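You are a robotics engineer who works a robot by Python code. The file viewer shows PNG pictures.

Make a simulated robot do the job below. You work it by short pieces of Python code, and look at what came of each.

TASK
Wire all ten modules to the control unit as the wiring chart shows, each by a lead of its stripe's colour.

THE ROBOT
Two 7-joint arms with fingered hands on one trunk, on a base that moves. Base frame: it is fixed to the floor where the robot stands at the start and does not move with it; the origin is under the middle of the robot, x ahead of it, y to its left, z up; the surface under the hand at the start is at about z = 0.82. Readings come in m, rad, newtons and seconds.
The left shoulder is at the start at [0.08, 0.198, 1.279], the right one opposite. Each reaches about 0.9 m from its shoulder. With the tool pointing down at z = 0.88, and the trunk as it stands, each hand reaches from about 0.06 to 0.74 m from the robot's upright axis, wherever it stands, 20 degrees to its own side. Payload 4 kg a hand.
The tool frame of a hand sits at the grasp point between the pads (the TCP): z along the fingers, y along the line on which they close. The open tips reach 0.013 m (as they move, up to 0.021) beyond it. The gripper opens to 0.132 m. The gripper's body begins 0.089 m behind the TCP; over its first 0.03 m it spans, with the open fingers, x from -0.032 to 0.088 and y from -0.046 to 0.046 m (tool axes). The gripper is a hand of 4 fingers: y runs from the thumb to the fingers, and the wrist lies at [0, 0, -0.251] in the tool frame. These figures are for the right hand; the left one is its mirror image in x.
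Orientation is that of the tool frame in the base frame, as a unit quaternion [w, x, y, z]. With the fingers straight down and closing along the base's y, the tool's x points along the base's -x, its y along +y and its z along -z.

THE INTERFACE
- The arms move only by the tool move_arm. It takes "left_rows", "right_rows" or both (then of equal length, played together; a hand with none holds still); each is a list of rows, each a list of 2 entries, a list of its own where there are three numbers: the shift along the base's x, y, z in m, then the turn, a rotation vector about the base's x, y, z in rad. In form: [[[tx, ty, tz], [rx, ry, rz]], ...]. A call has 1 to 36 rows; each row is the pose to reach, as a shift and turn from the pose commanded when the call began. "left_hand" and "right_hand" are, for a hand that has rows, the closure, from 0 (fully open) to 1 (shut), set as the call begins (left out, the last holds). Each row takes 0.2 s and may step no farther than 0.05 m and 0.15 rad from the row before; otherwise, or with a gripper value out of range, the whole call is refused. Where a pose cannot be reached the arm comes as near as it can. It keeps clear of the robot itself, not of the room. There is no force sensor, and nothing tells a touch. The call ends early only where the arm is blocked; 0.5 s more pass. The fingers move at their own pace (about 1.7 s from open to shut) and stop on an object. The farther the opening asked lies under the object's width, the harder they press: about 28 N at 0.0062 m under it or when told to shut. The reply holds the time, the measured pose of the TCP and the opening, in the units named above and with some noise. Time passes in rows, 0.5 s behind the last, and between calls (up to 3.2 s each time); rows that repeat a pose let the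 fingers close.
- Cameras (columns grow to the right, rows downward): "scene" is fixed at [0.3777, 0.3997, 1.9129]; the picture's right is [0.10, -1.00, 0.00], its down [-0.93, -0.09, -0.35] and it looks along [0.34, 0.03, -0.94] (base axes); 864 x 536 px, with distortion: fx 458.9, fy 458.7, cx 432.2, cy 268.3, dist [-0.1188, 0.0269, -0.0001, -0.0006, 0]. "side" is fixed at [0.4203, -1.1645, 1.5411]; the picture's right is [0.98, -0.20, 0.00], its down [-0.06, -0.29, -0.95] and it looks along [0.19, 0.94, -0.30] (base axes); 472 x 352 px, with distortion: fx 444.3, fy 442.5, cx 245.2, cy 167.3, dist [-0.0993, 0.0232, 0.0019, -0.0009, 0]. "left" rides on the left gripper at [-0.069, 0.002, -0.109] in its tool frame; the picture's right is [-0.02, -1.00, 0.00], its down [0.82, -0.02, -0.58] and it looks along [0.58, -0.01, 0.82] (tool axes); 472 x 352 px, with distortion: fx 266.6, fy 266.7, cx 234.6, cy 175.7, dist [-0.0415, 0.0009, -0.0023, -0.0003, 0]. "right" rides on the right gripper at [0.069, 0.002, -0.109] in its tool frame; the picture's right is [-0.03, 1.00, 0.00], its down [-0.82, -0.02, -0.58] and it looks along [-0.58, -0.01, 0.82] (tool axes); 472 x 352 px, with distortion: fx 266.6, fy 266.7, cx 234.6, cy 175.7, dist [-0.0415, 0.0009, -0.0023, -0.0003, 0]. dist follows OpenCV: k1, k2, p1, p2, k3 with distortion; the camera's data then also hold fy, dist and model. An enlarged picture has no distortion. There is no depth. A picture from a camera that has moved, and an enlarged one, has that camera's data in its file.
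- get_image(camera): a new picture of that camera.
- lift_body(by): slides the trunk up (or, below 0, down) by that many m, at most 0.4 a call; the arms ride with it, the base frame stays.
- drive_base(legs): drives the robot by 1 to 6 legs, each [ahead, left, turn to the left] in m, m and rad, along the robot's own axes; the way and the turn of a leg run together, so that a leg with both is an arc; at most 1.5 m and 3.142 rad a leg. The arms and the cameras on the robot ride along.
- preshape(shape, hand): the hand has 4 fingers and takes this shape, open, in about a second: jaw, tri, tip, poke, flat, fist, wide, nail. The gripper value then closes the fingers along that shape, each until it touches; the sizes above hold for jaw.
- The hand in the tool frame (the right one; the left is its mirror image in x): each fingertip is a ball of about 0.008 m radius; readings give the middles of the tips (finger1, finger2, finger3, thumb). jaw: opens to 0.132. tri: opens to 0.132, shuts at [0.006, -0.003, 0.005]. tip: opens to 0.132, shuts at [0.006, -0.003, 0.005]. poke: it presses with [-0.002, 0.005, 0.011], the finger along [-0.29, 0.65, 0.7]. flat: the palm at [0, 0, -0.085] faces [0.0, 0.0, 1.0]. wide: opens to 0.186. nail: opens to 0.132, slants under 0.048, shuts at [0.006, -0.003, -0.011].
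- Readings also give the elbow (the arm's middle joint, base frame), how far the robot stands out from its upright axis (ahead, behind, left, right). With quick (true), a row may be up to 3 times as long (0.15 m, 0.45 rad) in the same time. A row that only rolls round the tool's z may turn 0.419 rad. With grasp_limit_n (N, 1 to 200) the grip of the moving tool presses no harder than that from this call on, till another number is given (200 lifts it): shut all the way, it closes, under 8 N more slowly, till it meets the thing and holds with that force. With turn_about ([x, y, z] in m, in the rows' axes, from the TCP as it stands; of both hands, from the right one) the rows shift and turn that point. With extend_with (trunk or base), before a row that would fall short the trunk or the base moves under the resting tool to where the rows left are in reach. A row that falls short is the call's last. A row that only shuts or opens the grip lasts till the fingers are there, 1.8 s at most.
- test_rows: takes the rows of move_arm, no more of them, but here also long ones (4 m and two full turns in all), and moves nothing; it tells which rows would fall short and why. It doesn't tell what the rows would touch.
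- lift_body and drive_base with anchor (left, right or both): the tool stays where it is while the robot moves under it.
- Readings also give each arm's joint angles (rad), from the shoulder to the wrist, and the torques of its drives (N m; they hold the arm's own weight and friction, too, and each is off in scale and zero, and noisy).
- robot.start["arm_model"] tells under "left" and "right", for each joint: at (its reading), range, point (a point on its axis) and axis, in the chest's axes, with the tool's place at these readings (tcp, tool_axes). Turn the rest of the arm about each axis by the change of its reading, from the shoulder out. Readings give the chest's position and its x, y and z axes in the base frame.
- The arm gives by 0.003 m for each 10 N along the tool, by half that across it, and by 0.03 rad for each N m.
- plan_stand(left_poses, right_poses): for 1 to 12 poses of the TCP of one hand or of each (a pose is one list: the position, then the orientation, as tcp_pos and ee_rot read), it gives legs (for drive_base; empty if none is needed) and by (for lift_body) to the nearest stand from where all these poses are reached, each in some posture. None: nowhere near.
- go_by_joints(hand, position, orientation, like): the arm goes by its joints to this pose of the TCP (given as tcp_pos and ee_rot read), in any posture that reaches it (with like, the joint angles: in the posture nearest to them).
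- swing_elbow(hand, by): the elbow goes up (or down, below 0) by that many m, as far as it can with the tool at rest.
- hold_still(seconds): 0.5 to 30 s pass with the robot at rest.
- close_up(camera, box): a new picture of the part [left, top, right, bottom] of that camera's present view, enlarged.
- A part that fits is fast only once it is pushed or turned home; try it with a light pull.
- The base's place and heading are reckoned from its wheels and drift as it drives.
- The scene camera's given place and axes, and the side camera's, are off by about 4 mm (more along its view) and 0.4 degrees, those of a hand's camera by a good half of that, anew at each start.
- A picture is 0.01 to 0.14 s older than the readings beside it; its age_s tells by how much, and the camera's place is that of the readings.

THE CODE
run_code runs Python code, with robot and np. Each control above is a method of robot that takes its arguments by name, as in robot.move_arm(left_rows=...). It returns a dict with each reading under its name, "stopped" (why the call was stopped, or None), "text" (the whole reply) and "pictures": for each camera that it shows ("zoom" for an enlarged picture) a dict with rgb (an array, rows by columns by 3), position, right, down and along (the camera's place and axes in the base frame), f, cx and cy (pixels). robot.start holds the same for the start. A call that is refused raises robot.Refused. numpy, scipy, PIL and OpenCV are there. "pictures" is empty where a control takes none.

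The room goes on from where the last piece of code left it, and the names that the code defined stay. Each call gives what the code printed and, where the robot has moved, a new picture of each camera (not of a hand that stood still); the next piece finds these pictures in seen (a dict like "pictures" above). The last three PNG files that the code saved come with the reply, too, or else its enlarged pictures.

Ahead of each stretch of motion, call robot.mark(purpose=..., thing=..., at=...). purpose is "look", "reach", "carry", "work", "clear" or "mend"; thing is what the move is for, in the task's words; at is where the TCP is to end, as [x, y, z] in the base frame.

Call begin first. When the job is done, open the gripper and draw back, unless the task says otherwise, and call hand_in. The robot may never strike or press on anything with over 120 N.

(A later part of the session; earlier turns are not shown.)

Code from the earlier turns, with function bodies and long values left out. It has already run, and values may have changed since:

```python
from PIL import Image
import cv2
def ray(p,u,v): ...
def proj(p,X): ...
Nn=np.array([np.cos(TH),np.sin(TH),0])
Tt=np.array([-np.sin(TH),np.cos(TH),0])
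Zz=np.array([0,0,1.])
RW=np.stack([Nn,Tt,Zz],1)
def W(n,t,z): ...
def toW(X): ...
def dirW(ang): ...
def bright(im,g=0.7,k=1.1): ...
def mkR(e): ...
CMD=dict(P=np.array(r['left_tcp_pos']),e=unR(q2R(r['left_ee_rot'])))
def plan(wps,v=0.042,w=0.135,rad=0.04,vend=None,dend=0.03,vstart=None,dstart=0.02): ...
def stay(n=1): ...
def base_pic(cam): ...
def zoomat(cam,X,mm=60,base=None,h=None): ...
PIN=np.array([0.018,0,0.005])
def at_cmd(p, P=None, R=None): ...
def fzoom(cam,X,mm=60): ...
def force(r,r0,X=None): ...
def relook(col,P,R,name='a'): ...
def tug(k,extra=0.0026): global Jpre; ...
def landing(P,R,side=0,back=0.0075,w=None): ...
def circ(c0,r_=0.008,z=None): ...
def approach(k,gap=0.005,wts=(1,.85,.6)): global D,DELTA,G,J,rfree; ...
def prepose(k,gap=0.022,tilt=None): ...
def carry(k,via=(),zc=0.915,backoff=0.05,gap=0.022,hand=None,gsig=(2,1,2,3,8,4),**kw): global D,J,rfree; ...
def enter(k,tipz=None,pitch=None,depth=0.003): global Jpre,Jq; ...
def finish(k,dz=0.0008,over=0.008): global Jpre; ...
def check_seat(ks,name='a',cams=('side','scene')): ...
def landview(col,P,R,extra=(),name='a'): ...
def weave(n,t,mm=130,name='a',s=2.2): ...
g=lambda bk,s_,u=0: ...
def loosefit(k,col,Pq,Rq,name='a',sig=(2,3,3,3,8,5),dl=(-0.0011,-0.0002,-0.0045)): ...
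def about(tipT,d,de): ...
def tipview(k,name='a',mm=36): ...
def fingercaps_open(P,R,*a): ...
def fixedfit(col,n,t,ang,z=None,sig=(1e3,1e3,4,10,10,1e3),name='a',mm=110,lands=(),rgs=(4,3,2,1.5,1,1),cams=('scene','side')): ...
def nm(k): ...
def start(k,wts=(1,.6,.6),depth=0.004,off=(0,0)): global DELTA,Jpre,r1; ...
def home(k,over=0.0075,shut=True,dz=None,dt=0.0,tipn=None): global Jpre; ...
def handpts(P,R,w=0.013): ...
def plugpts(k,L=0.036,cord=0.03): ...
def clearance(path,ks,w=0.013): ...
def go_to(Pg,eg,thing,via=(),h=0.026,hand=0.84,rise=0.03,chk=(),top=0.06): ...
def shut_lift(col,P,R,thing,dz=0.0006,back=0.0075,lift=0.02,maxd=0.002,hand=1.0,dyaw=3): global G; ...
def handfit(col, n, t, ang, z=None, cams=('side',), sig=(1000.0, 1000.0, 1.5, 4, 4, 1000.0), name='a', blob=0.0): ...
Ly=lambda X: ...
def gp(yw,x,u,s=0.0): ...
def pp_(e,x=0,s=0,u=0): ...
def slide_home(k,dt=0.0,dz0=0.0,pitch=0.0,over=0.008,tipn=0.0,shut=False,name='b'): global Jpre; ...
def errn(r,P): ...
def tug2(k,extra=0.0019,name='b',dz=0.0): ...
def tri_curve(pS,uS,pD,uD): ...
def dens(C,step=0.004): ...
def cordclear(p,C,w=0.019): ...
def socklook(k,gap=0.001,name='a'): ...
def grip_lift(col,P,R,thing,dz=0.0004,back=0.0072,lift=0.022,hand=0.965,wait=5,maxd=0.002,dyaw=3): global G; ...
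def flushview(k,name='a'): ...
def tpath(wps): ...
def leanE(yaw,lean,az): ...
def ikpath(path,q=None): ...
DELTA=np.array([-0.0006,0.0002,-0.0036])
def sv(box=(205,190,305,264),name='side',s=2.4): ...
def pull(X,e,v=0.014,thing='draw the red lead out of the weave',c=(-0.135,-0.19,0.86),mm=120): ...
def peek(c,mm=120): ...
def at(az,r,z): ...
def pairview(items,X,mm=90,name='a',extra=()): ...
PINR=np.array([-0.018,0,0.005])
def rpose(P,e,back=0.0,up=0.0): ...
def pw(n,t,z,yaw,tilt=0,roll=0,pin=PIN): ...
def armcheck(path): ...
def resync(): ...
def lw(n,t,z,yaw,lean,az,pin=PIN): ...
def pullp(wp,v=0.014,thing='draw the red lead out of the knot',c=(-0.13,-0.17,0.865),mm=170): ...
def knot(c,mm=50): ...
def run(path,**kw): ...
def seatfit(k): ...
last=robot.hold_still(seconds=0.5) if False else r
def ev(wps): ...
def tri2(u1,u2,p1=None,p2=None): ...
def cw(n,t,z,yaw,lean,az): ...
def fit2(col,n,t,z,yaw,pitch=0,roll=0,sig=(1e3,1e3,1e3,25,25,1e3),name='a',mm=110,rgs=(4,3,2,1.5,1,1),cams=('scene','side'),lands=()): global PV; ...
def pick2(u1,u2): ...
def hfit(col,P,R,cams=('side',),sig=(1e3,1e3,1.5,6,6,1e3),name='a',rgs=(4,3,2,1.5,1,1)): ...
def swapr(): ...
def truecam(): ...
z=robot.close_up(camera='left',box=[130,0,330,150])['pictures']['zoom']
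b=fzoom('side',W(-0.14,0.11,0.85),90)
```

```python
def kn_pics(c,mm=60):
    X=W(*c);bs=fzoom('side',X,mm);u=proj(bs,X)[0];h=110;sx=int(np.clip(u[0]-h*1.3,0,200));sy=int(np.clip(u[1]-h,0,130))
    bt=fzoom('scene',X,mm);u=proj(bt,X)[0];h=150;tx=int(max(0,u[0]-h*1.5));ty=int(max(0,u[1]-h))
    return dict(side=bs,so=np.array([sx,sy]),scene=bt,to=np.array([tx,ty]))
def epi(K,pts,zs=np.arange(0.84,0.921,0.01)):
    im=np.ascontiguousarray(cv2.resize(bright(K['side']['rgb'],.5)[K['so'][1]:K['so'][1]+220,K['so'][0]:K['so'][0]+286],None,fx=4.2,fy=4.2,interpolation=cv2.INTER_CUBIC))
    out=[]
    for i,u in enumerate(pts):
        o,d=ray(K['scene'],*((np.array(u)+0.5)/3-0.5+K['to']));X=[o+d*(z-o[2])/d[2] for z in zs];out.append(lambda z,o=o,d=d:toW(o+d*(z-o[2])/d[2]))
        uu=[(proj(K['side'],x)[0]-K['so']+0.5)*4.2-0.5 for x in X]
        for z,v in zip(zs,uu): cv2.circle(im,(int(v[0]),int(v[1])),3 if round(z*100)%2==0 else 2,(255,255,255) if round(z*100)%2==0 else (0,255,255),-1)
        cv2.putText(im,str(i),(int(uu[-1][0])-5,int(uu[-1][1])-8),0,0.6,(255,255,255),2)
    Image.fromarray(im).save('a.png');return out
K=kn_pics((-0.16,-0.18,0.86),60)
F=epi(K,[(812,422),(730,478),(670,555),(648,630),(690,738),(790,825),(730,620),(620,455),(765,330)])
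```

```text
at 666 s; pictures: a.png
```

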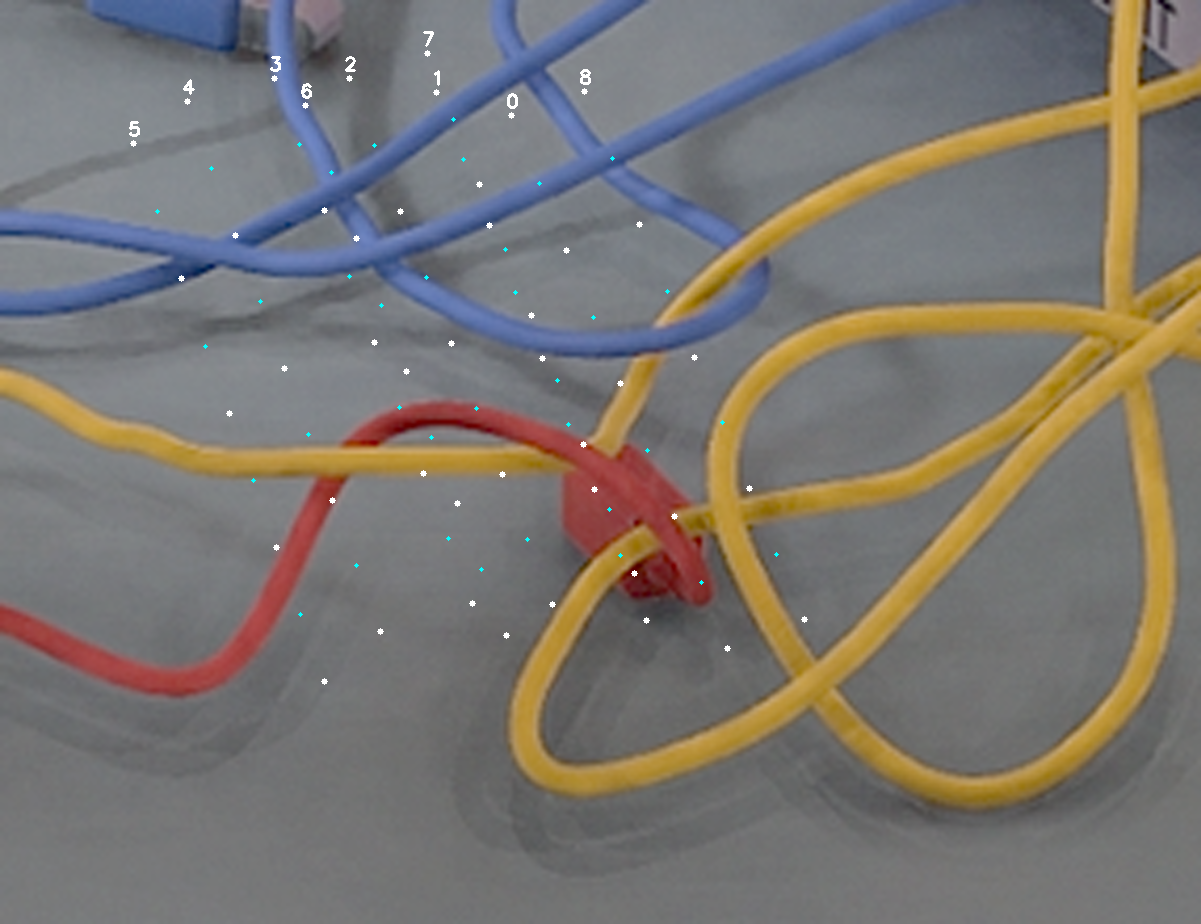

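```python
for i,z in enumerate([0.85,0.866,0.869,0.868,0.862,0.857,0.8665,0.858,0.857]): print(i,F[i](z))
```

```text
0 [-0.1542 -0.2012  0.85  ]
1 [-0.1664 -0.1851  0.866 ]
2 [-0.1774 -0.1746  0.869 ]
3 [-0.1874 -0.1702  0.868 ]
4 [-0.2012 -0.1747  0.862 ]
5 [-0.2133 -0.1872  0.857 ]
6 [-0.1866 -0.1817  0.8665]
7 [-0.159  -0.1723  0.858 ]
8 [-0.1425 -0.1953  0.857 ]
at 666 s; pictures: none, as the robot has not moved
```

```python
Pg,eg=lw(-0.186,-0.1675,0.865,-5,22,180,pin=PINR);print(eg,toW(Pg))
via=[(W(-0.15,0.0,0.935),np.array([-3,12,0.]))]
c=toW(CMD['P']);e0=CMD['e'].copy()
wps=[(CMD['P']+0.014*Zz-0.003*Nn,e0),(W(c[0]-0.03,c[1],c[2]+0.035),e0)]+via+[(Pg+0.07*Zz,eg),(Pg+0.026*Zz,eg)]
path=np.r_[stay(2),plan(wps,rad=0.05,vstart=0.012,dstart=0.012,vend=0.015)]
print(len(path),clearance(path[4:],['GPS',5,6],0.019),armcheck(path)[:,0].min())
robot.mark(purpose='clear',thing='the seated plug in port 4',at=path[5,:3].tolist())
robot.mark(purpose='reach',thing='the red lead caught round the yellow ones',at=Pg.tolist())
r=run(path,hand=0.86)
check_seat([4,3,1],'a')
b=base_pic('left');z=zoomat('left',W(-0.18,-0.175,0.868),110,at_cmd(b,CMD['P']+RW@DELTA,mkR(CMD['e'])))
Image.fromarray(cv2.resize(bright(z['rgb'],.6),None,fx=2,fy=2,interpolation=cv2.INTER_CUBIC)).save('b.png')
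```

```text
[ -5.3904 -21.9119  -2.0167] [-0.1678 -0.1692  0.8673]
15 {'GPS': (np.float64(24.4), 10), 5: (np.float64(31.8), 0), 6: (np.float64(58.8), 1)} 0.02661407712159232
t 670.1 stop None W [-0.1648 -0.1693  0.8931] e [ -5.37 -22.04  -2.  ] err mm [ 2.94 -0.13 -0.2 ] w 0.0192 q [0.007, 0.346, 0.606, 0.562, 1.052, -2.358, -0.314] cz 1.4073
4 front gap mm 0.15 t,z [-0.2 -0. ] [ 1.  -0.2 -2.6] 0.5 94 0.2
3 front gap mm 0.3 t,z [ 0.2 -0. ] [ 0.7 -1.1  1.5] 0.31 97 0.19
1 front gap mm 0.07 t,z [0.2 0.1] [ 0.6 -1.3  1.5] 0.18 108 0.17
at 670 s; pictures: scene, left, side, a.png, b.png
```

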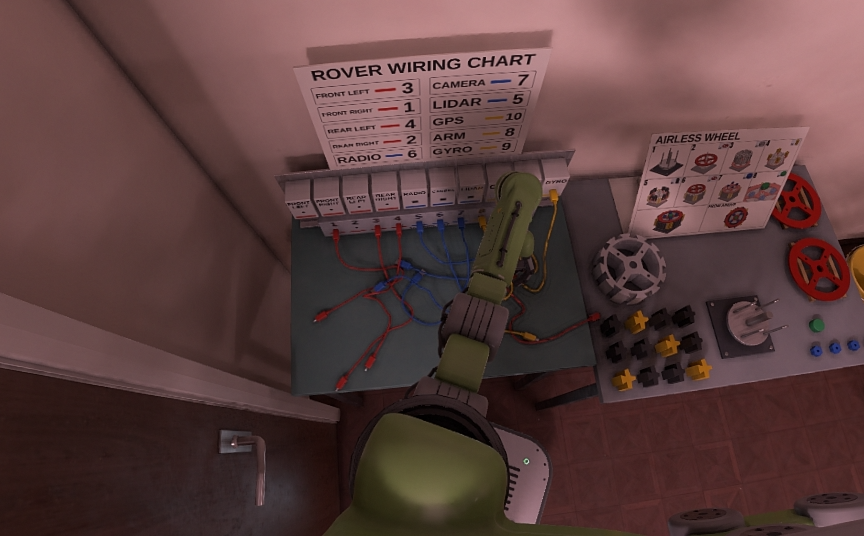

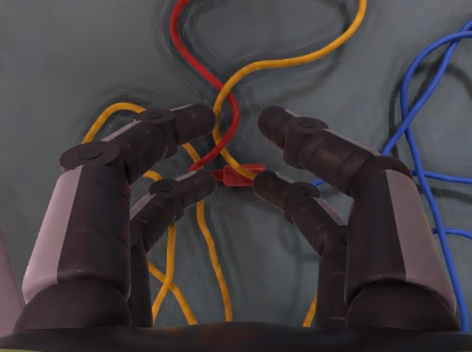

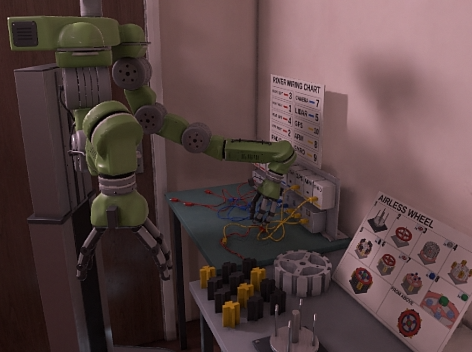

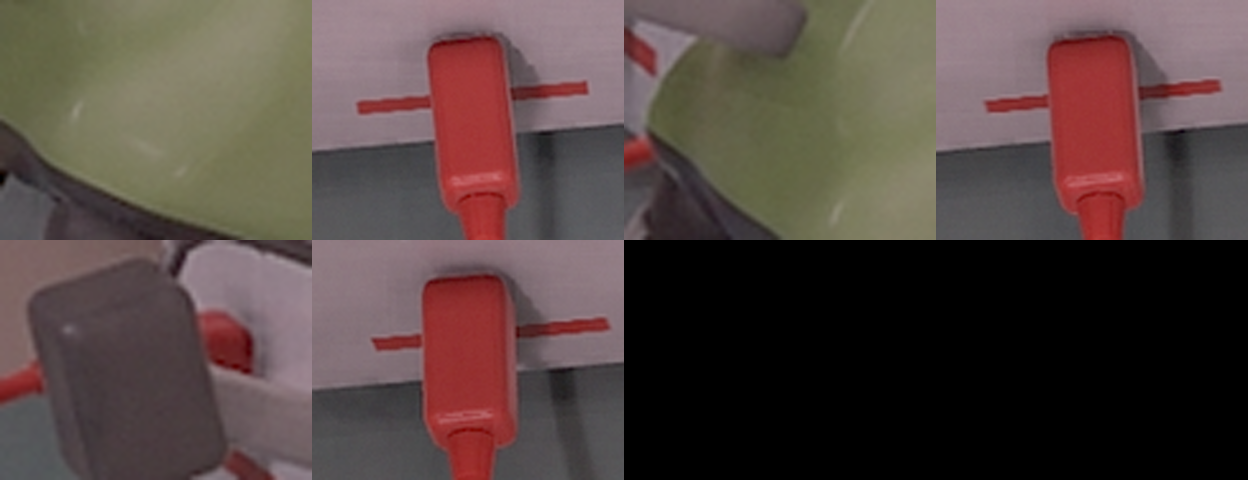

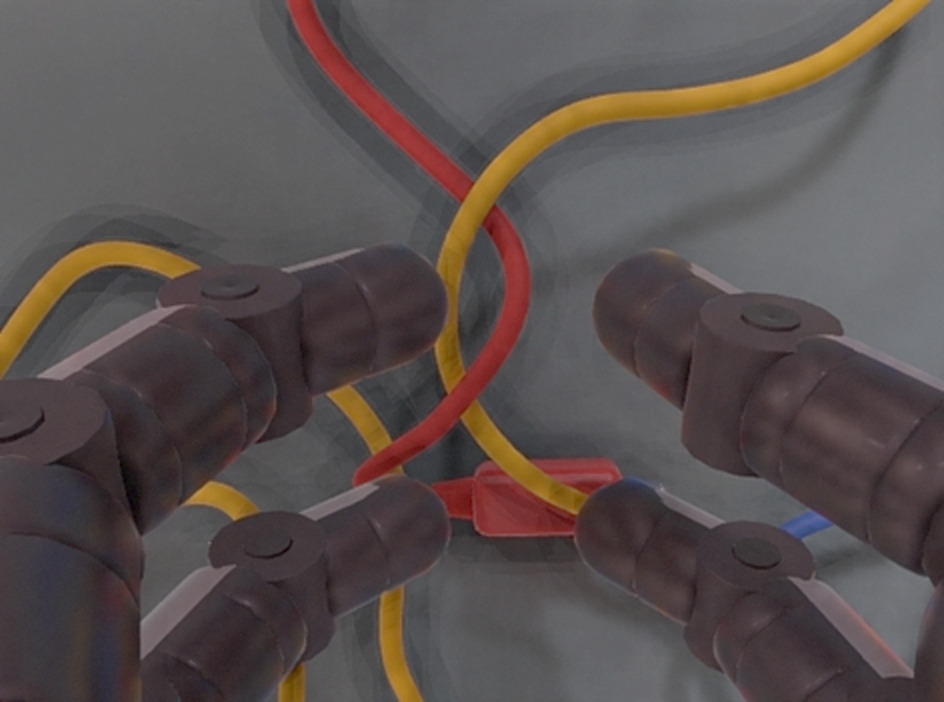

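```python
Pg,eg=lw(-0.1875,-0.1680,0.8655,-3,27,180,pin=PIN);print(eg,toW(Pg))
path=plan([(CMD['P']+0.010*Zz-0.012*Nn,CMD['e']),(Pg+0.026*Zz,eg),(Pg,eg)],v=0.02,rad=0.012,vend=0.008,dend=0.012)
print(len(path),clearance(path,['GPS'],0.016))
robot.mark(purpose='reach',thing='the red lead caught round the yellow ones',at=Pg.tolist())
r=run(path,hand=0.915)
def hview(c,mm=90,name='a',f=2):
    b=base_pic('left');z=zoomat('left',W(*c),mm,at_cmd(b,CMD['P']+RW@DELTA,mkR(CMD['e'])))
    Image.fromarray(cv2.resize(bright(z['rgb'],.6),None,fx=f,fy=f,interpolation=cv2.INTER_CUBIC)).save(name+'.png')
def sview(c,mm=60,name='b',h=110):
    X=W(*c);b=fzoom('side',X,mm);u=proj(b,X)[0];im=bright(b['rgb'],.5);x0=int(np.clip(u[0]-h*1.3,0,472-2.6*h));y0=int(np.clip(u[1]-h,0,352-2*h));Image.fromarray(cv2.resize(im[y0:y0+2*h,x0:x0+int(2.6*h)],None,fx=380/h,fy=380/h,interpolation=cv2.INTER_CUBIC)).save(name+'.png')
hview((-0.19,-0.172,0.868));sview((-0.18,-0.175,0.868))
```

```text
[ -3.3662 -26.96    -1.5275] [-0.2015 -0.1672  0.8825]
7 {'GPS': (np.float64(27.9), 0)}
t 671.9 stop None W [-0.1998 -0.1672  0.8822] e [ -3.18 -26.89  -1.6 ] err mm [ 1.71 -0.05 -0.3 ] w 0.0106 q [-0.003, 0.283, 0.642, 0.543, 1.134, -2.417, -0.222] cz 1.4073
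at 672 s; pictures: scene, left, side, a.png, b.png
```

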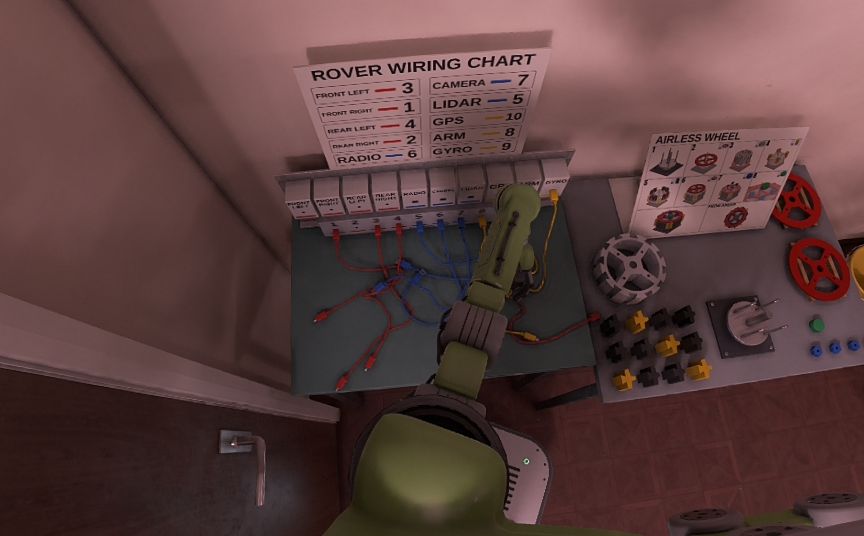

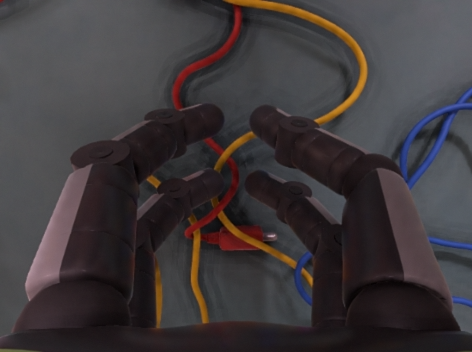

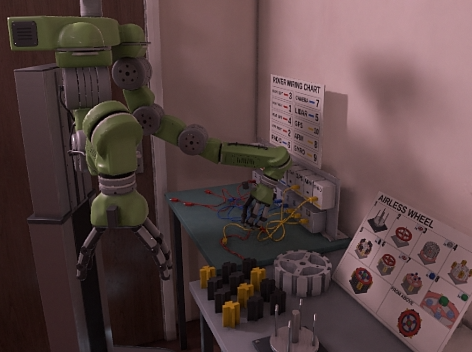

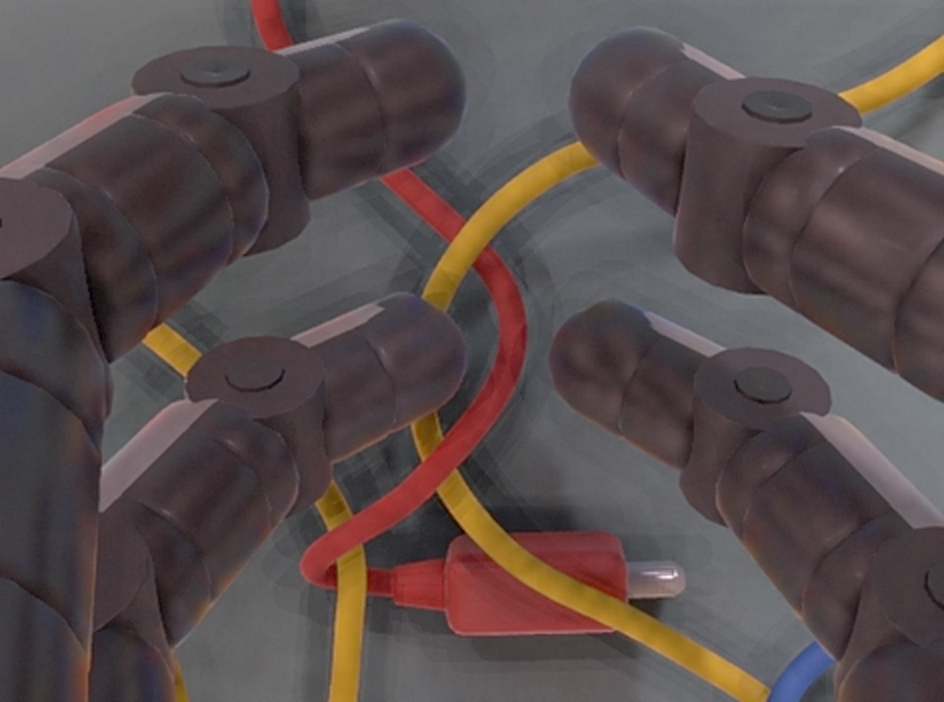

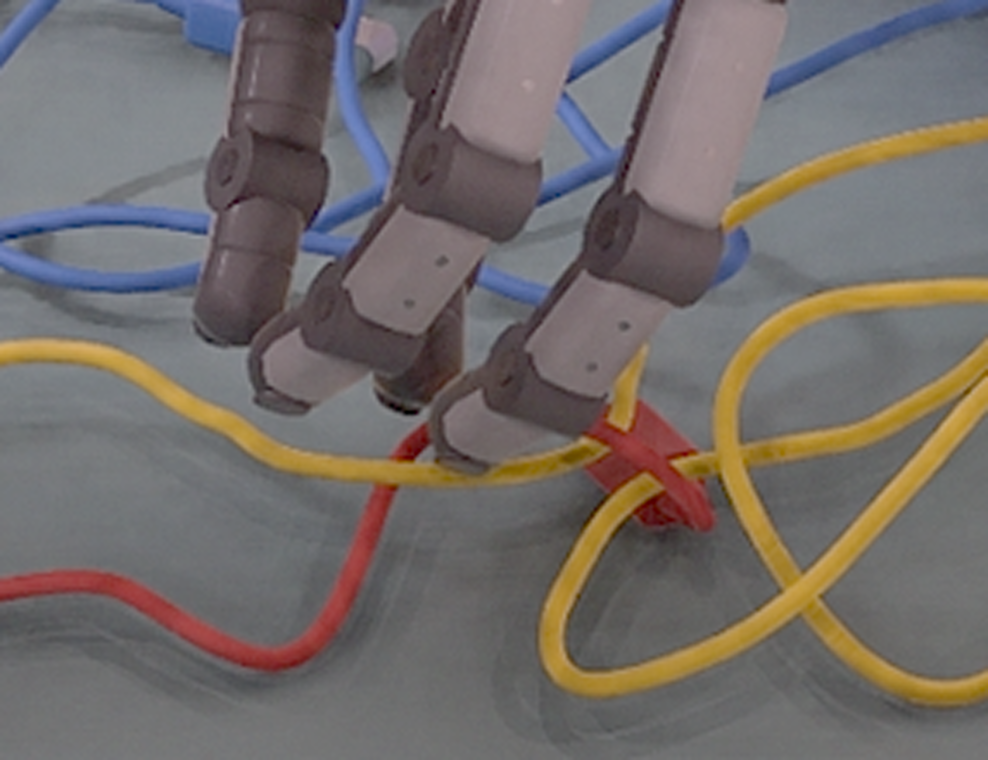

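```python
A=CMD['P']-0.0045*Zz;e=CMD['e'].copy()
robot.mark(purpose='work',thing='draw the red plug out from under the yellow leads',at=(A+0.08*Zz).tolist())
r=run(np.array([np.r_[A,e]]*4),hand=1.0);print(r['left_fingertips'])
hview((-0.19,-0.172,0.864));sview((-0.18,-0.175,0.868))
```

```text
t 673.1 stop None W [-0.1989 -0.1676  0.8772] e [ -3.18 -26.78  -1.61] err mm [ 2.65 -0.45 -0.8 ] w 0.0 q [-0.002, 0.293, 0.62, 0.545, 1.121, -2.398, -0.237] cz 1.4073
[[-0.018, 0.0062, 0.0072], [0.0171, 0.0036, 0.0067], [0.0185, -0.0055, 0.0047], [-0.0181, -0.0052, 0.0061]]
at 674 s; pictures: scene, left, side, a.png, b.png
```

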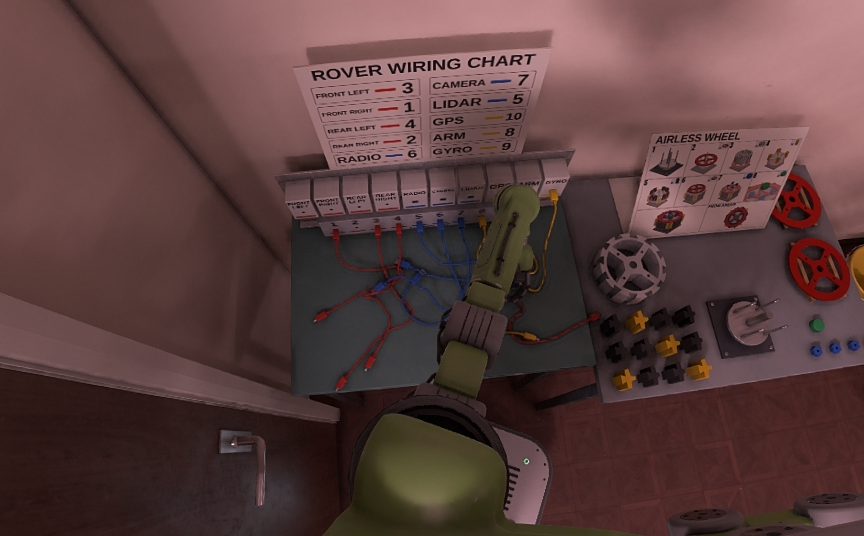

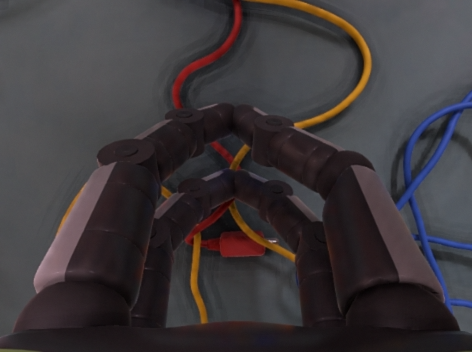

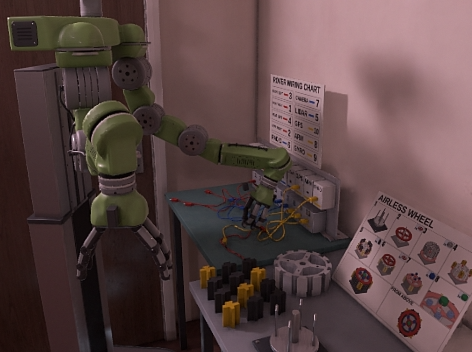

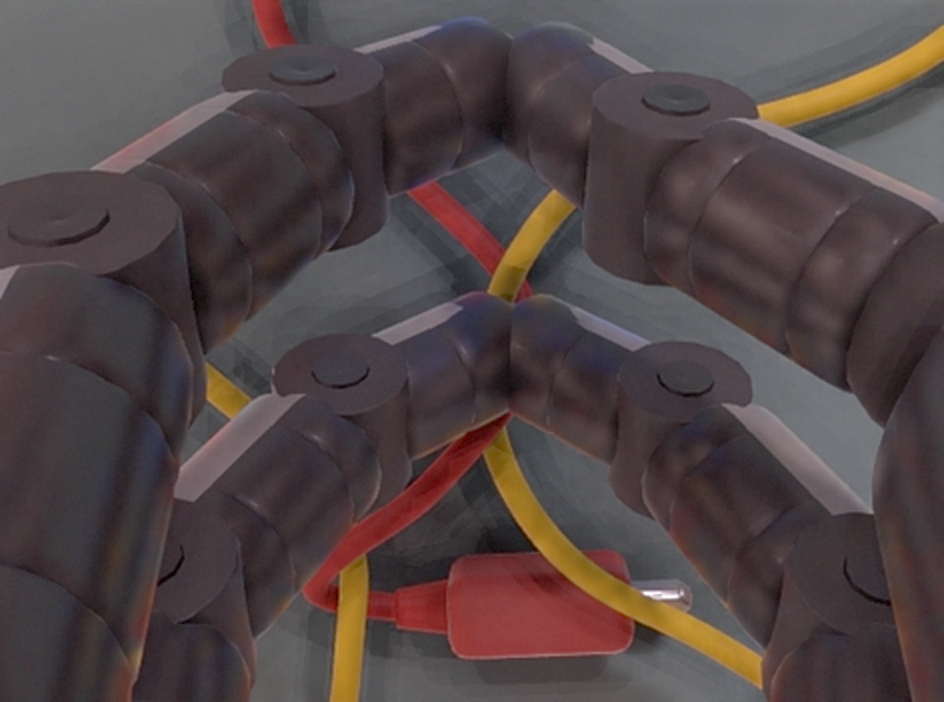

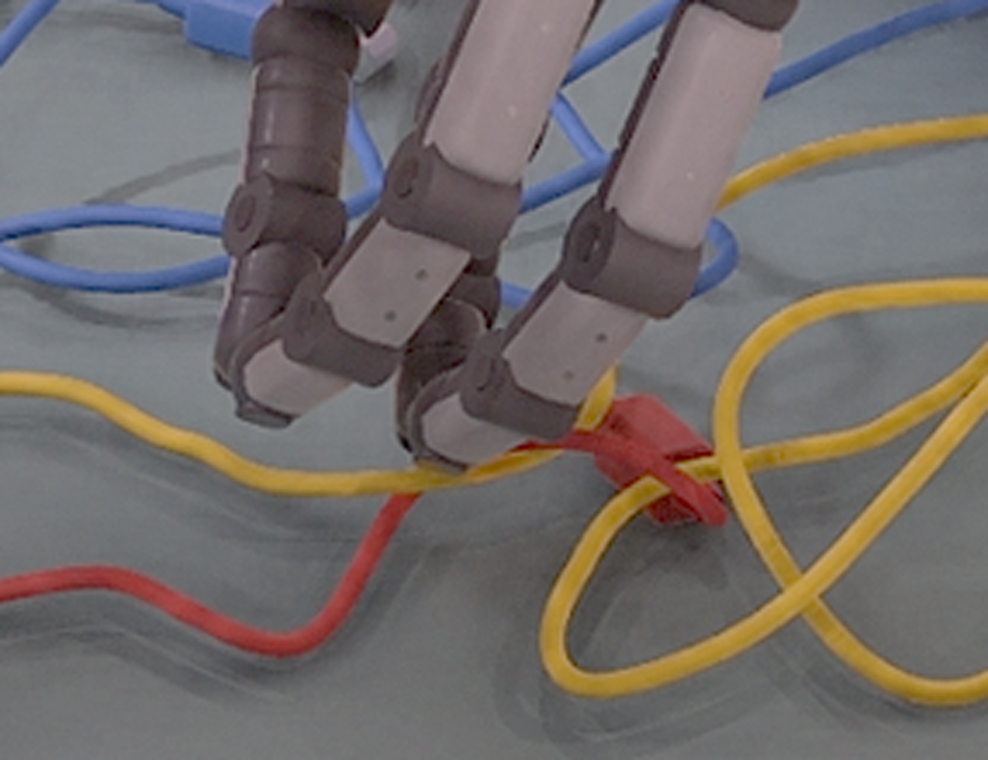

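```python
Pg,eg=lw(-0.1675,-0.1845,0.866,-38,27,180-38,pin=PIN);print(eg,toW(Pg))
path=plan([(CMD['P']+0.022*Zz,CMD['e']),(Pg+0.02*Zz,eg)],v=0.015,w=0.12,rad=0.012)
print(len(path),clearance(path,['GPS','GYRO'],0.016))
robot.mark(purpose='mend',thing='pinch the red lead nearer its plug',at=Pg.tolist())
r=run(np.r_[stay(1),path],hand=0.905)
hview((-0.17,-0.18,0.864));sview((-0.18,-0.175,0.868))
```

```text
[-38. -27.   0.] [-0.1786 -0.1761  0.883 ]
9 {'GPS': (np.float64(29.6), 5), 'GYRO': (np.float64(68.5), 8)}
t 677.3 stop None W [-0.1763 -0.1747  0.9042] e [-37.95 -26.86  -0.06] err mm [2.31 1.47 1.19] w 0.0116 q [-0.133, 0.517, 0.435, 0.527, 0.972, -2.529, -0.646] cz 1.4073
at 677 s; pictures: scene, left, side, a.png, b.png
```

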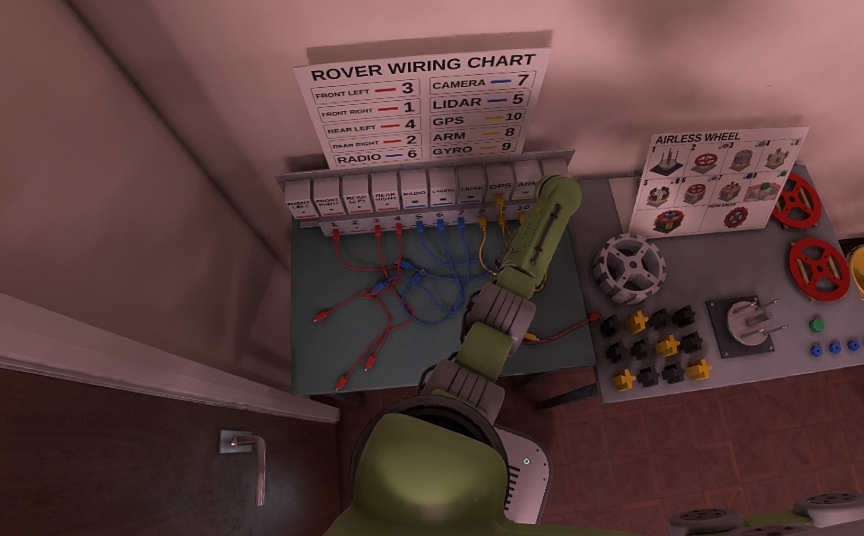

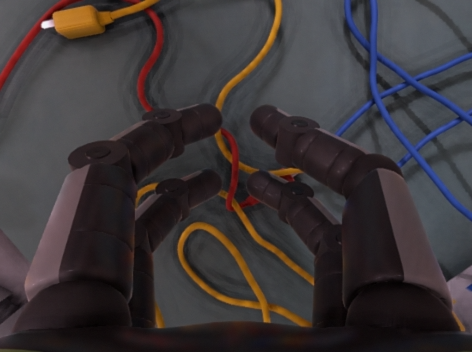

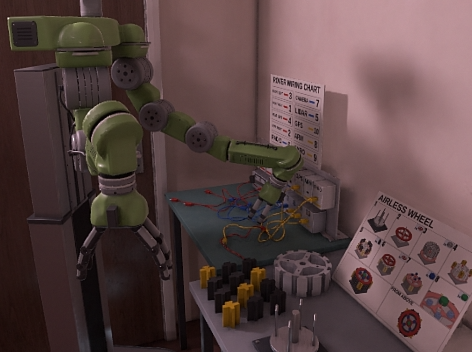

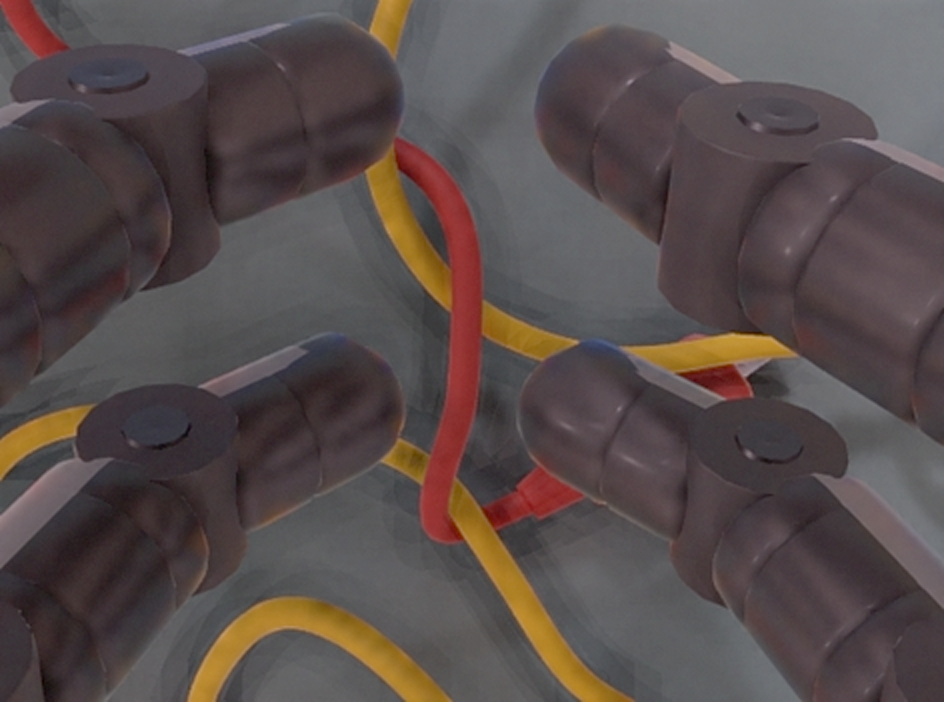

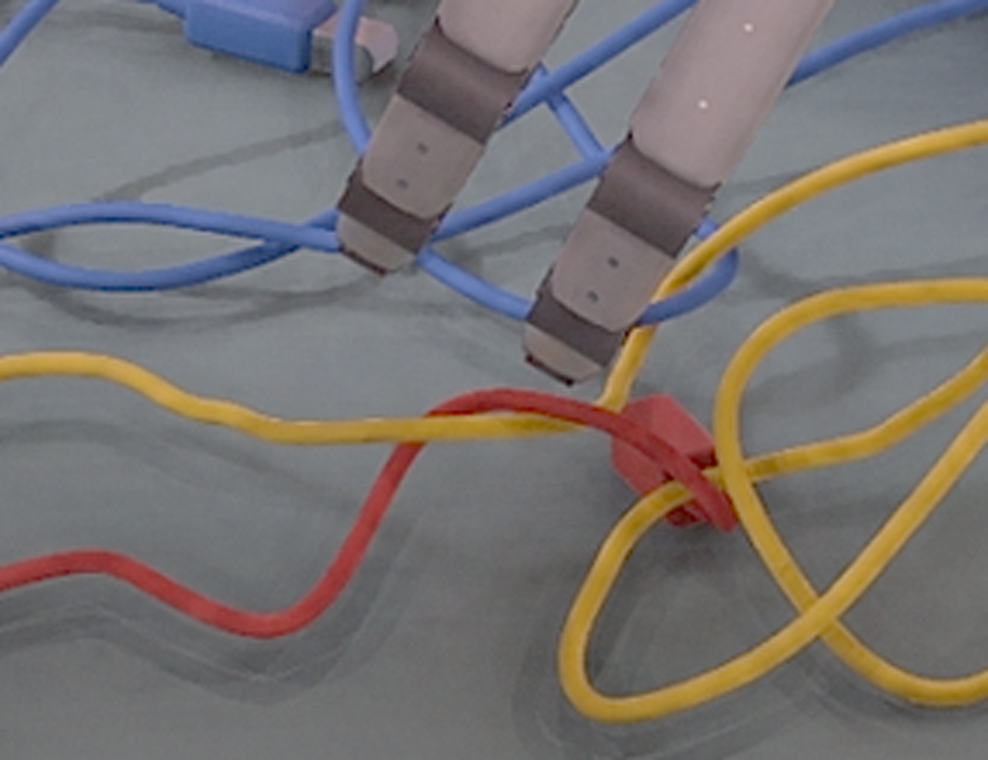

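```python
A=CMD['P']-0.0215*Zz+0.001*dirW(-38);e=CMD['e'].copy()
robot.mark(purpose='reach',thing='the red lead near its plug',at=A.tolist())
r=run(plan([(A,e)],v=0.01))
hview((-0.17,-0.18,0.864));sview((-0.18,-0.175,0.868))
X=W(-0.18,-0.175,0.868);b=fzoom('side',X,60);u=proj(b,X)[0];h=110;x0=int(np.clip(u[0]-h*1.3,0,472-2.6*h));y0=int(np.clip(u[1]-h,0,352-2*h))
Pt=CMD['P']+RW@DELTA
for y in (-0.0138,0,0.0138): print((proj(b,Pt+mkR(e)@np.array([0.018,y,0.005]))[0]-[x0,y0]+0.5)*380/110)
```

```text
t 678.5 stop None W [-0.1757 -0.1755  0.8816] e [-37.6  -27.15  -0.18] err mm [2.17 1.24 0.09] w 0.0117 q [-0.133, 0.59, 0.293, 0.531, 0.883, -2.409, -0.735] cz 1.4072
[610.5098 380.8523]
[591.7343 413.4637]
[572.6551 446.6026]
at 679 s; pictures: scene, left, side, a.png, b.png
```

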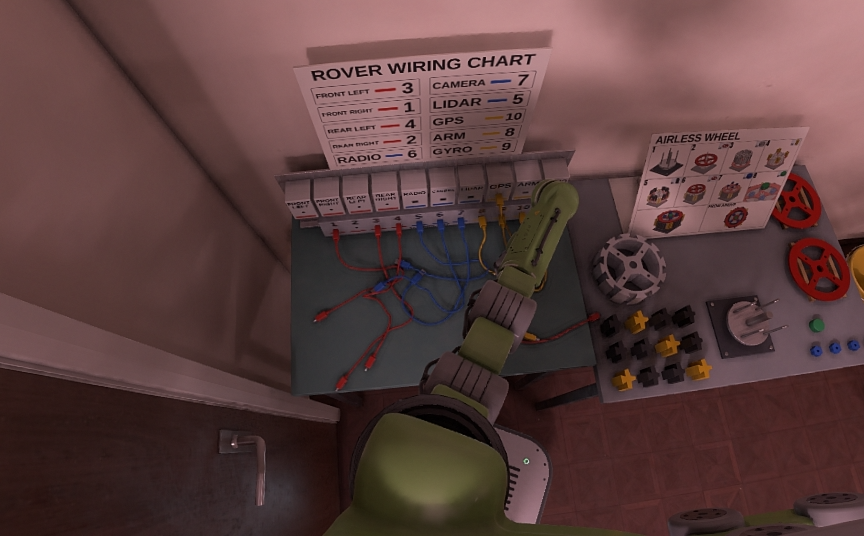

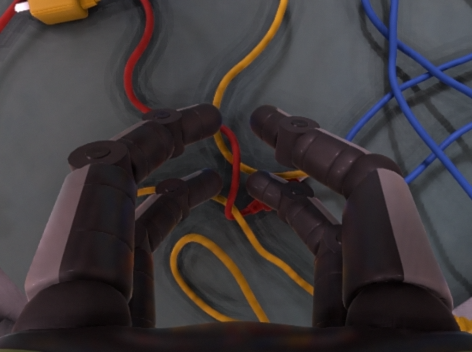

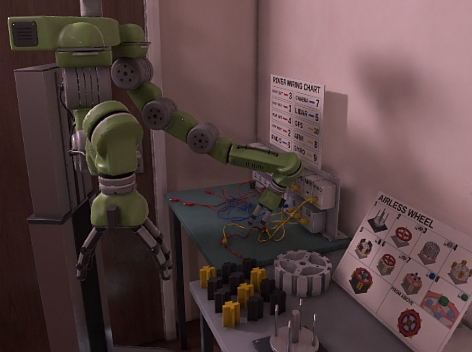

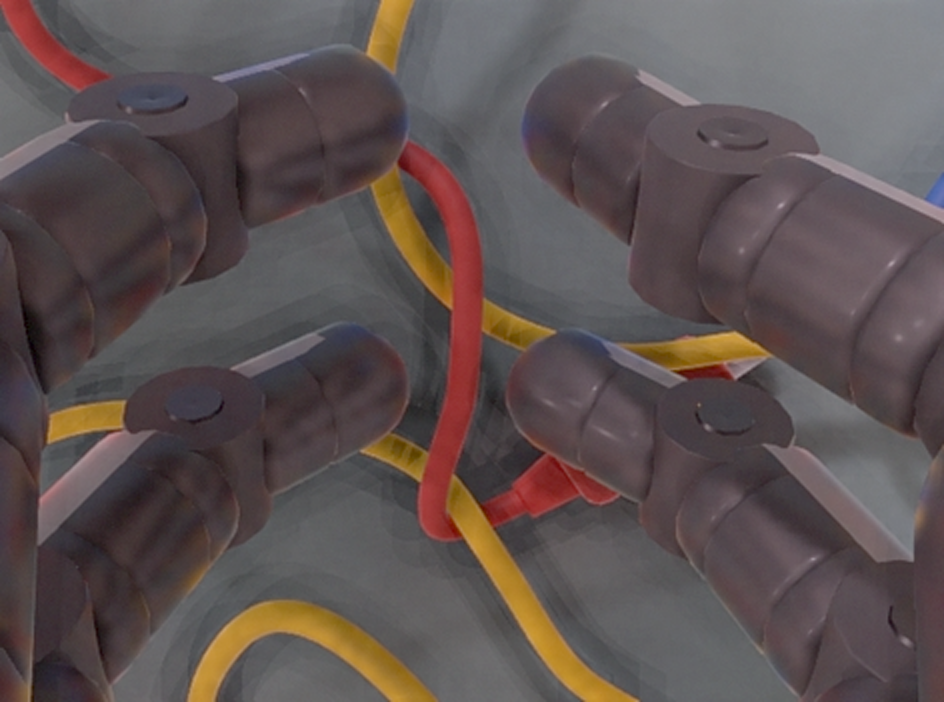

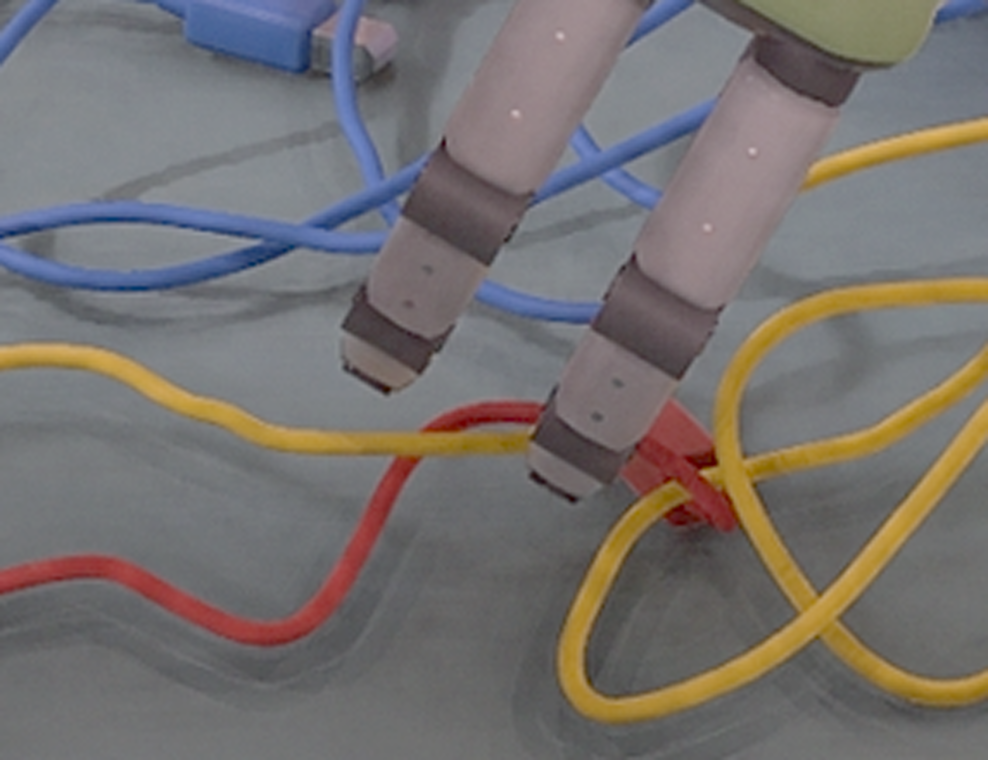

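```python
A=CMD['P']-0.0012*Zz;e=CMD['e'].copy()
robot.mark(purpose='work',thing='draw the red plug out from under the yellow leads',at=(A+0.08*Zz).tolist())
r=run(np.array([np.r_[A,e]]*4+[np.r_[A+u*(0.012*Zz-0.008*Tt+0.002*Nn),e] for u in (0.4,1)]),hand=1.0);print(r['left_fingertips'])
hview((-0.165,-0.19,0.872));sview((-0.18,-0.175,0.868))
```

```text
t 680.3 stop None W [-0.1743 -0.1845  0.8906] e [-37.71 -26.93  -0.15] err mm [ 1.55  0.3  -1.71] w 0.0001 q [-0.143, 0.609, 0.312, 0.506, 0.904, -2.429, -0.707] cz 1.4072
[[-0.0183, 0.0073, 0.0069], [0.0183, 0.0039, 0.0056], [0.0178, -0.0043, 0.0043], [-0.0184, -0.0024, 0.0054]]
at 681 s; pictures: scene, left, side, a.png, b.png
```

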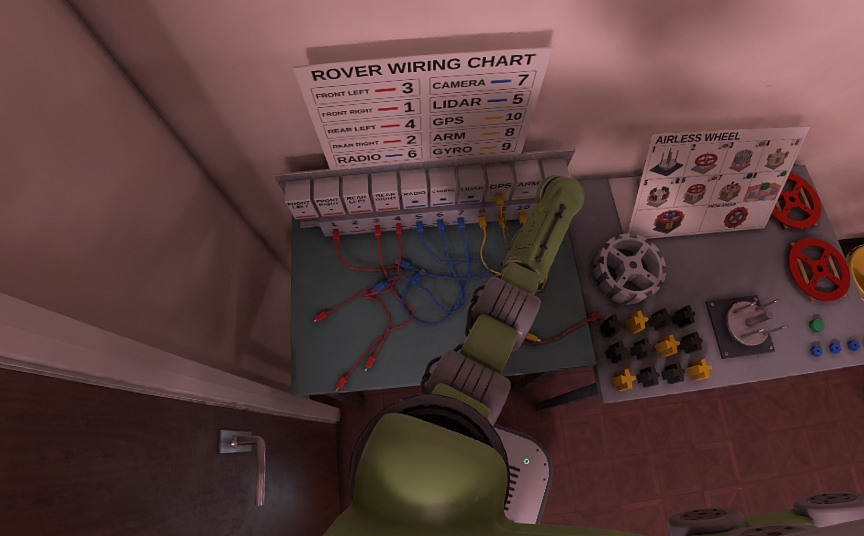

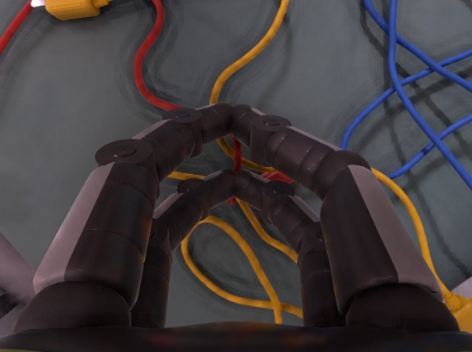

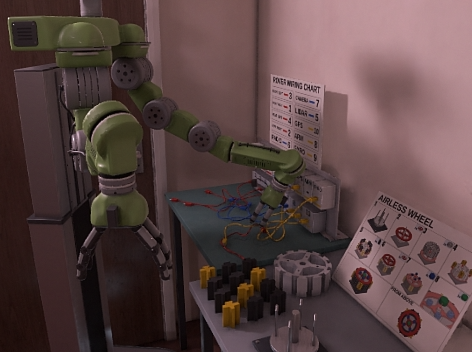

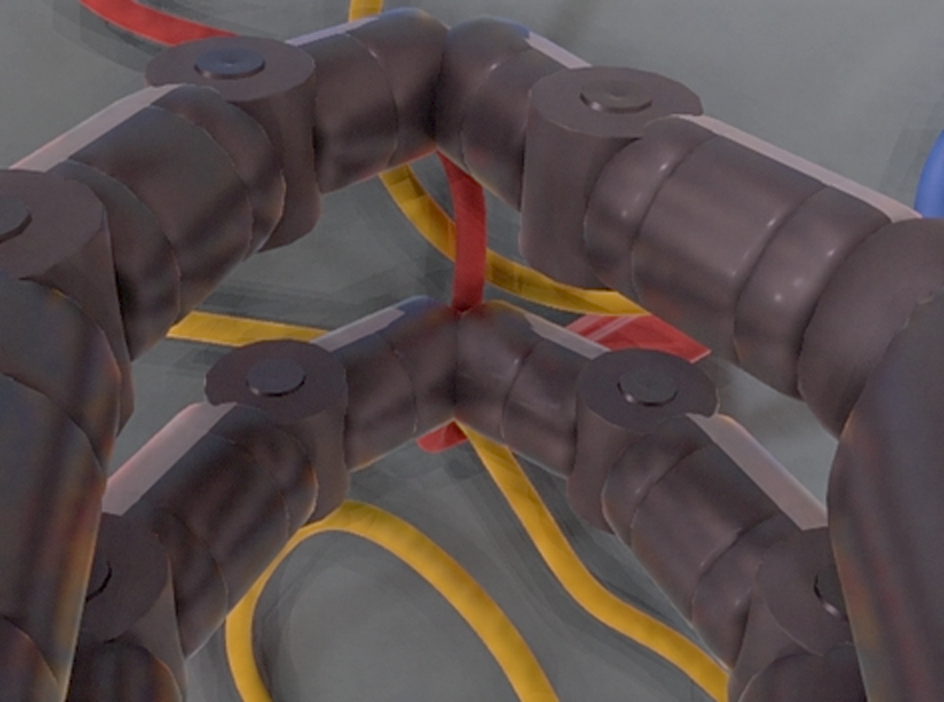

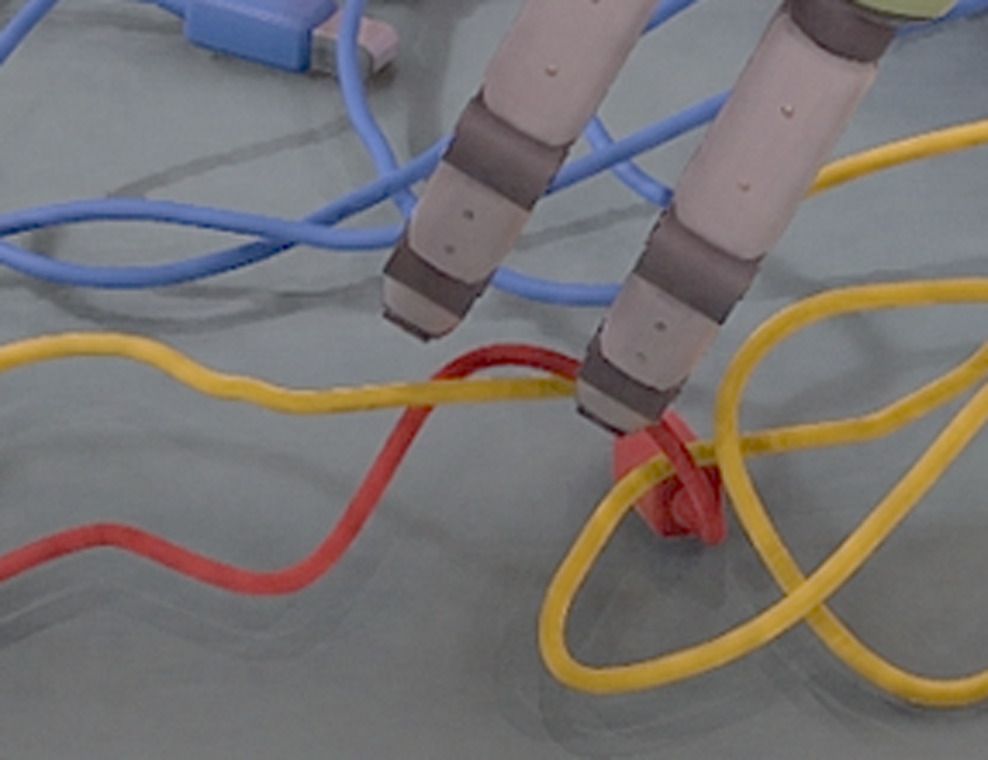

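```python
wps=[lw(-0.168,-0.213,0.888,-42,24,138),lw(-0.176,-0.226,0.925,-45,15,135)]
path=plan(wps,v=0.012,w=0.1,rad=0.015);print(len(path),clearance(path,['GPS','GYRO'],0.01))
robot.mark(purpose='work',thing='draw the red plug out from under the yellow leads',at=wps[-1][0].tolist())
r0=last;r=run(path);print(r['left_fingertips'],force(r,r0))
hview((-0.175,-0.215,0.90),130);sview((-0.18,-0.20,0.88),h=130)
```

```text
8 {'GPS': (np.float64(41.5), 0), 'GYRO': (np.float64(59.1), 1)}
t 683.4 stop None W [-0.1852 -0.213   0.9374] e [-44.83 -15.13   0.  ] err mm [ 2.47  1.76 -1.47] w 0.0001 q [-0.215, 0.25, 0.703, 0.752, 1.014, -2.576, -0.651] cz 1.4073
[[-0.0183, 0.0073, 0.0069], [0.0184, 0.0028, 0.0047], [0.0176, -0.0046, 0.0048], [-0.0184, -0.0024, 0.0054]] (array([-1.9, -0.1,  3.4]), 5.4)
at 684 s; pictures: scene, left, side, a.png, b.png
```

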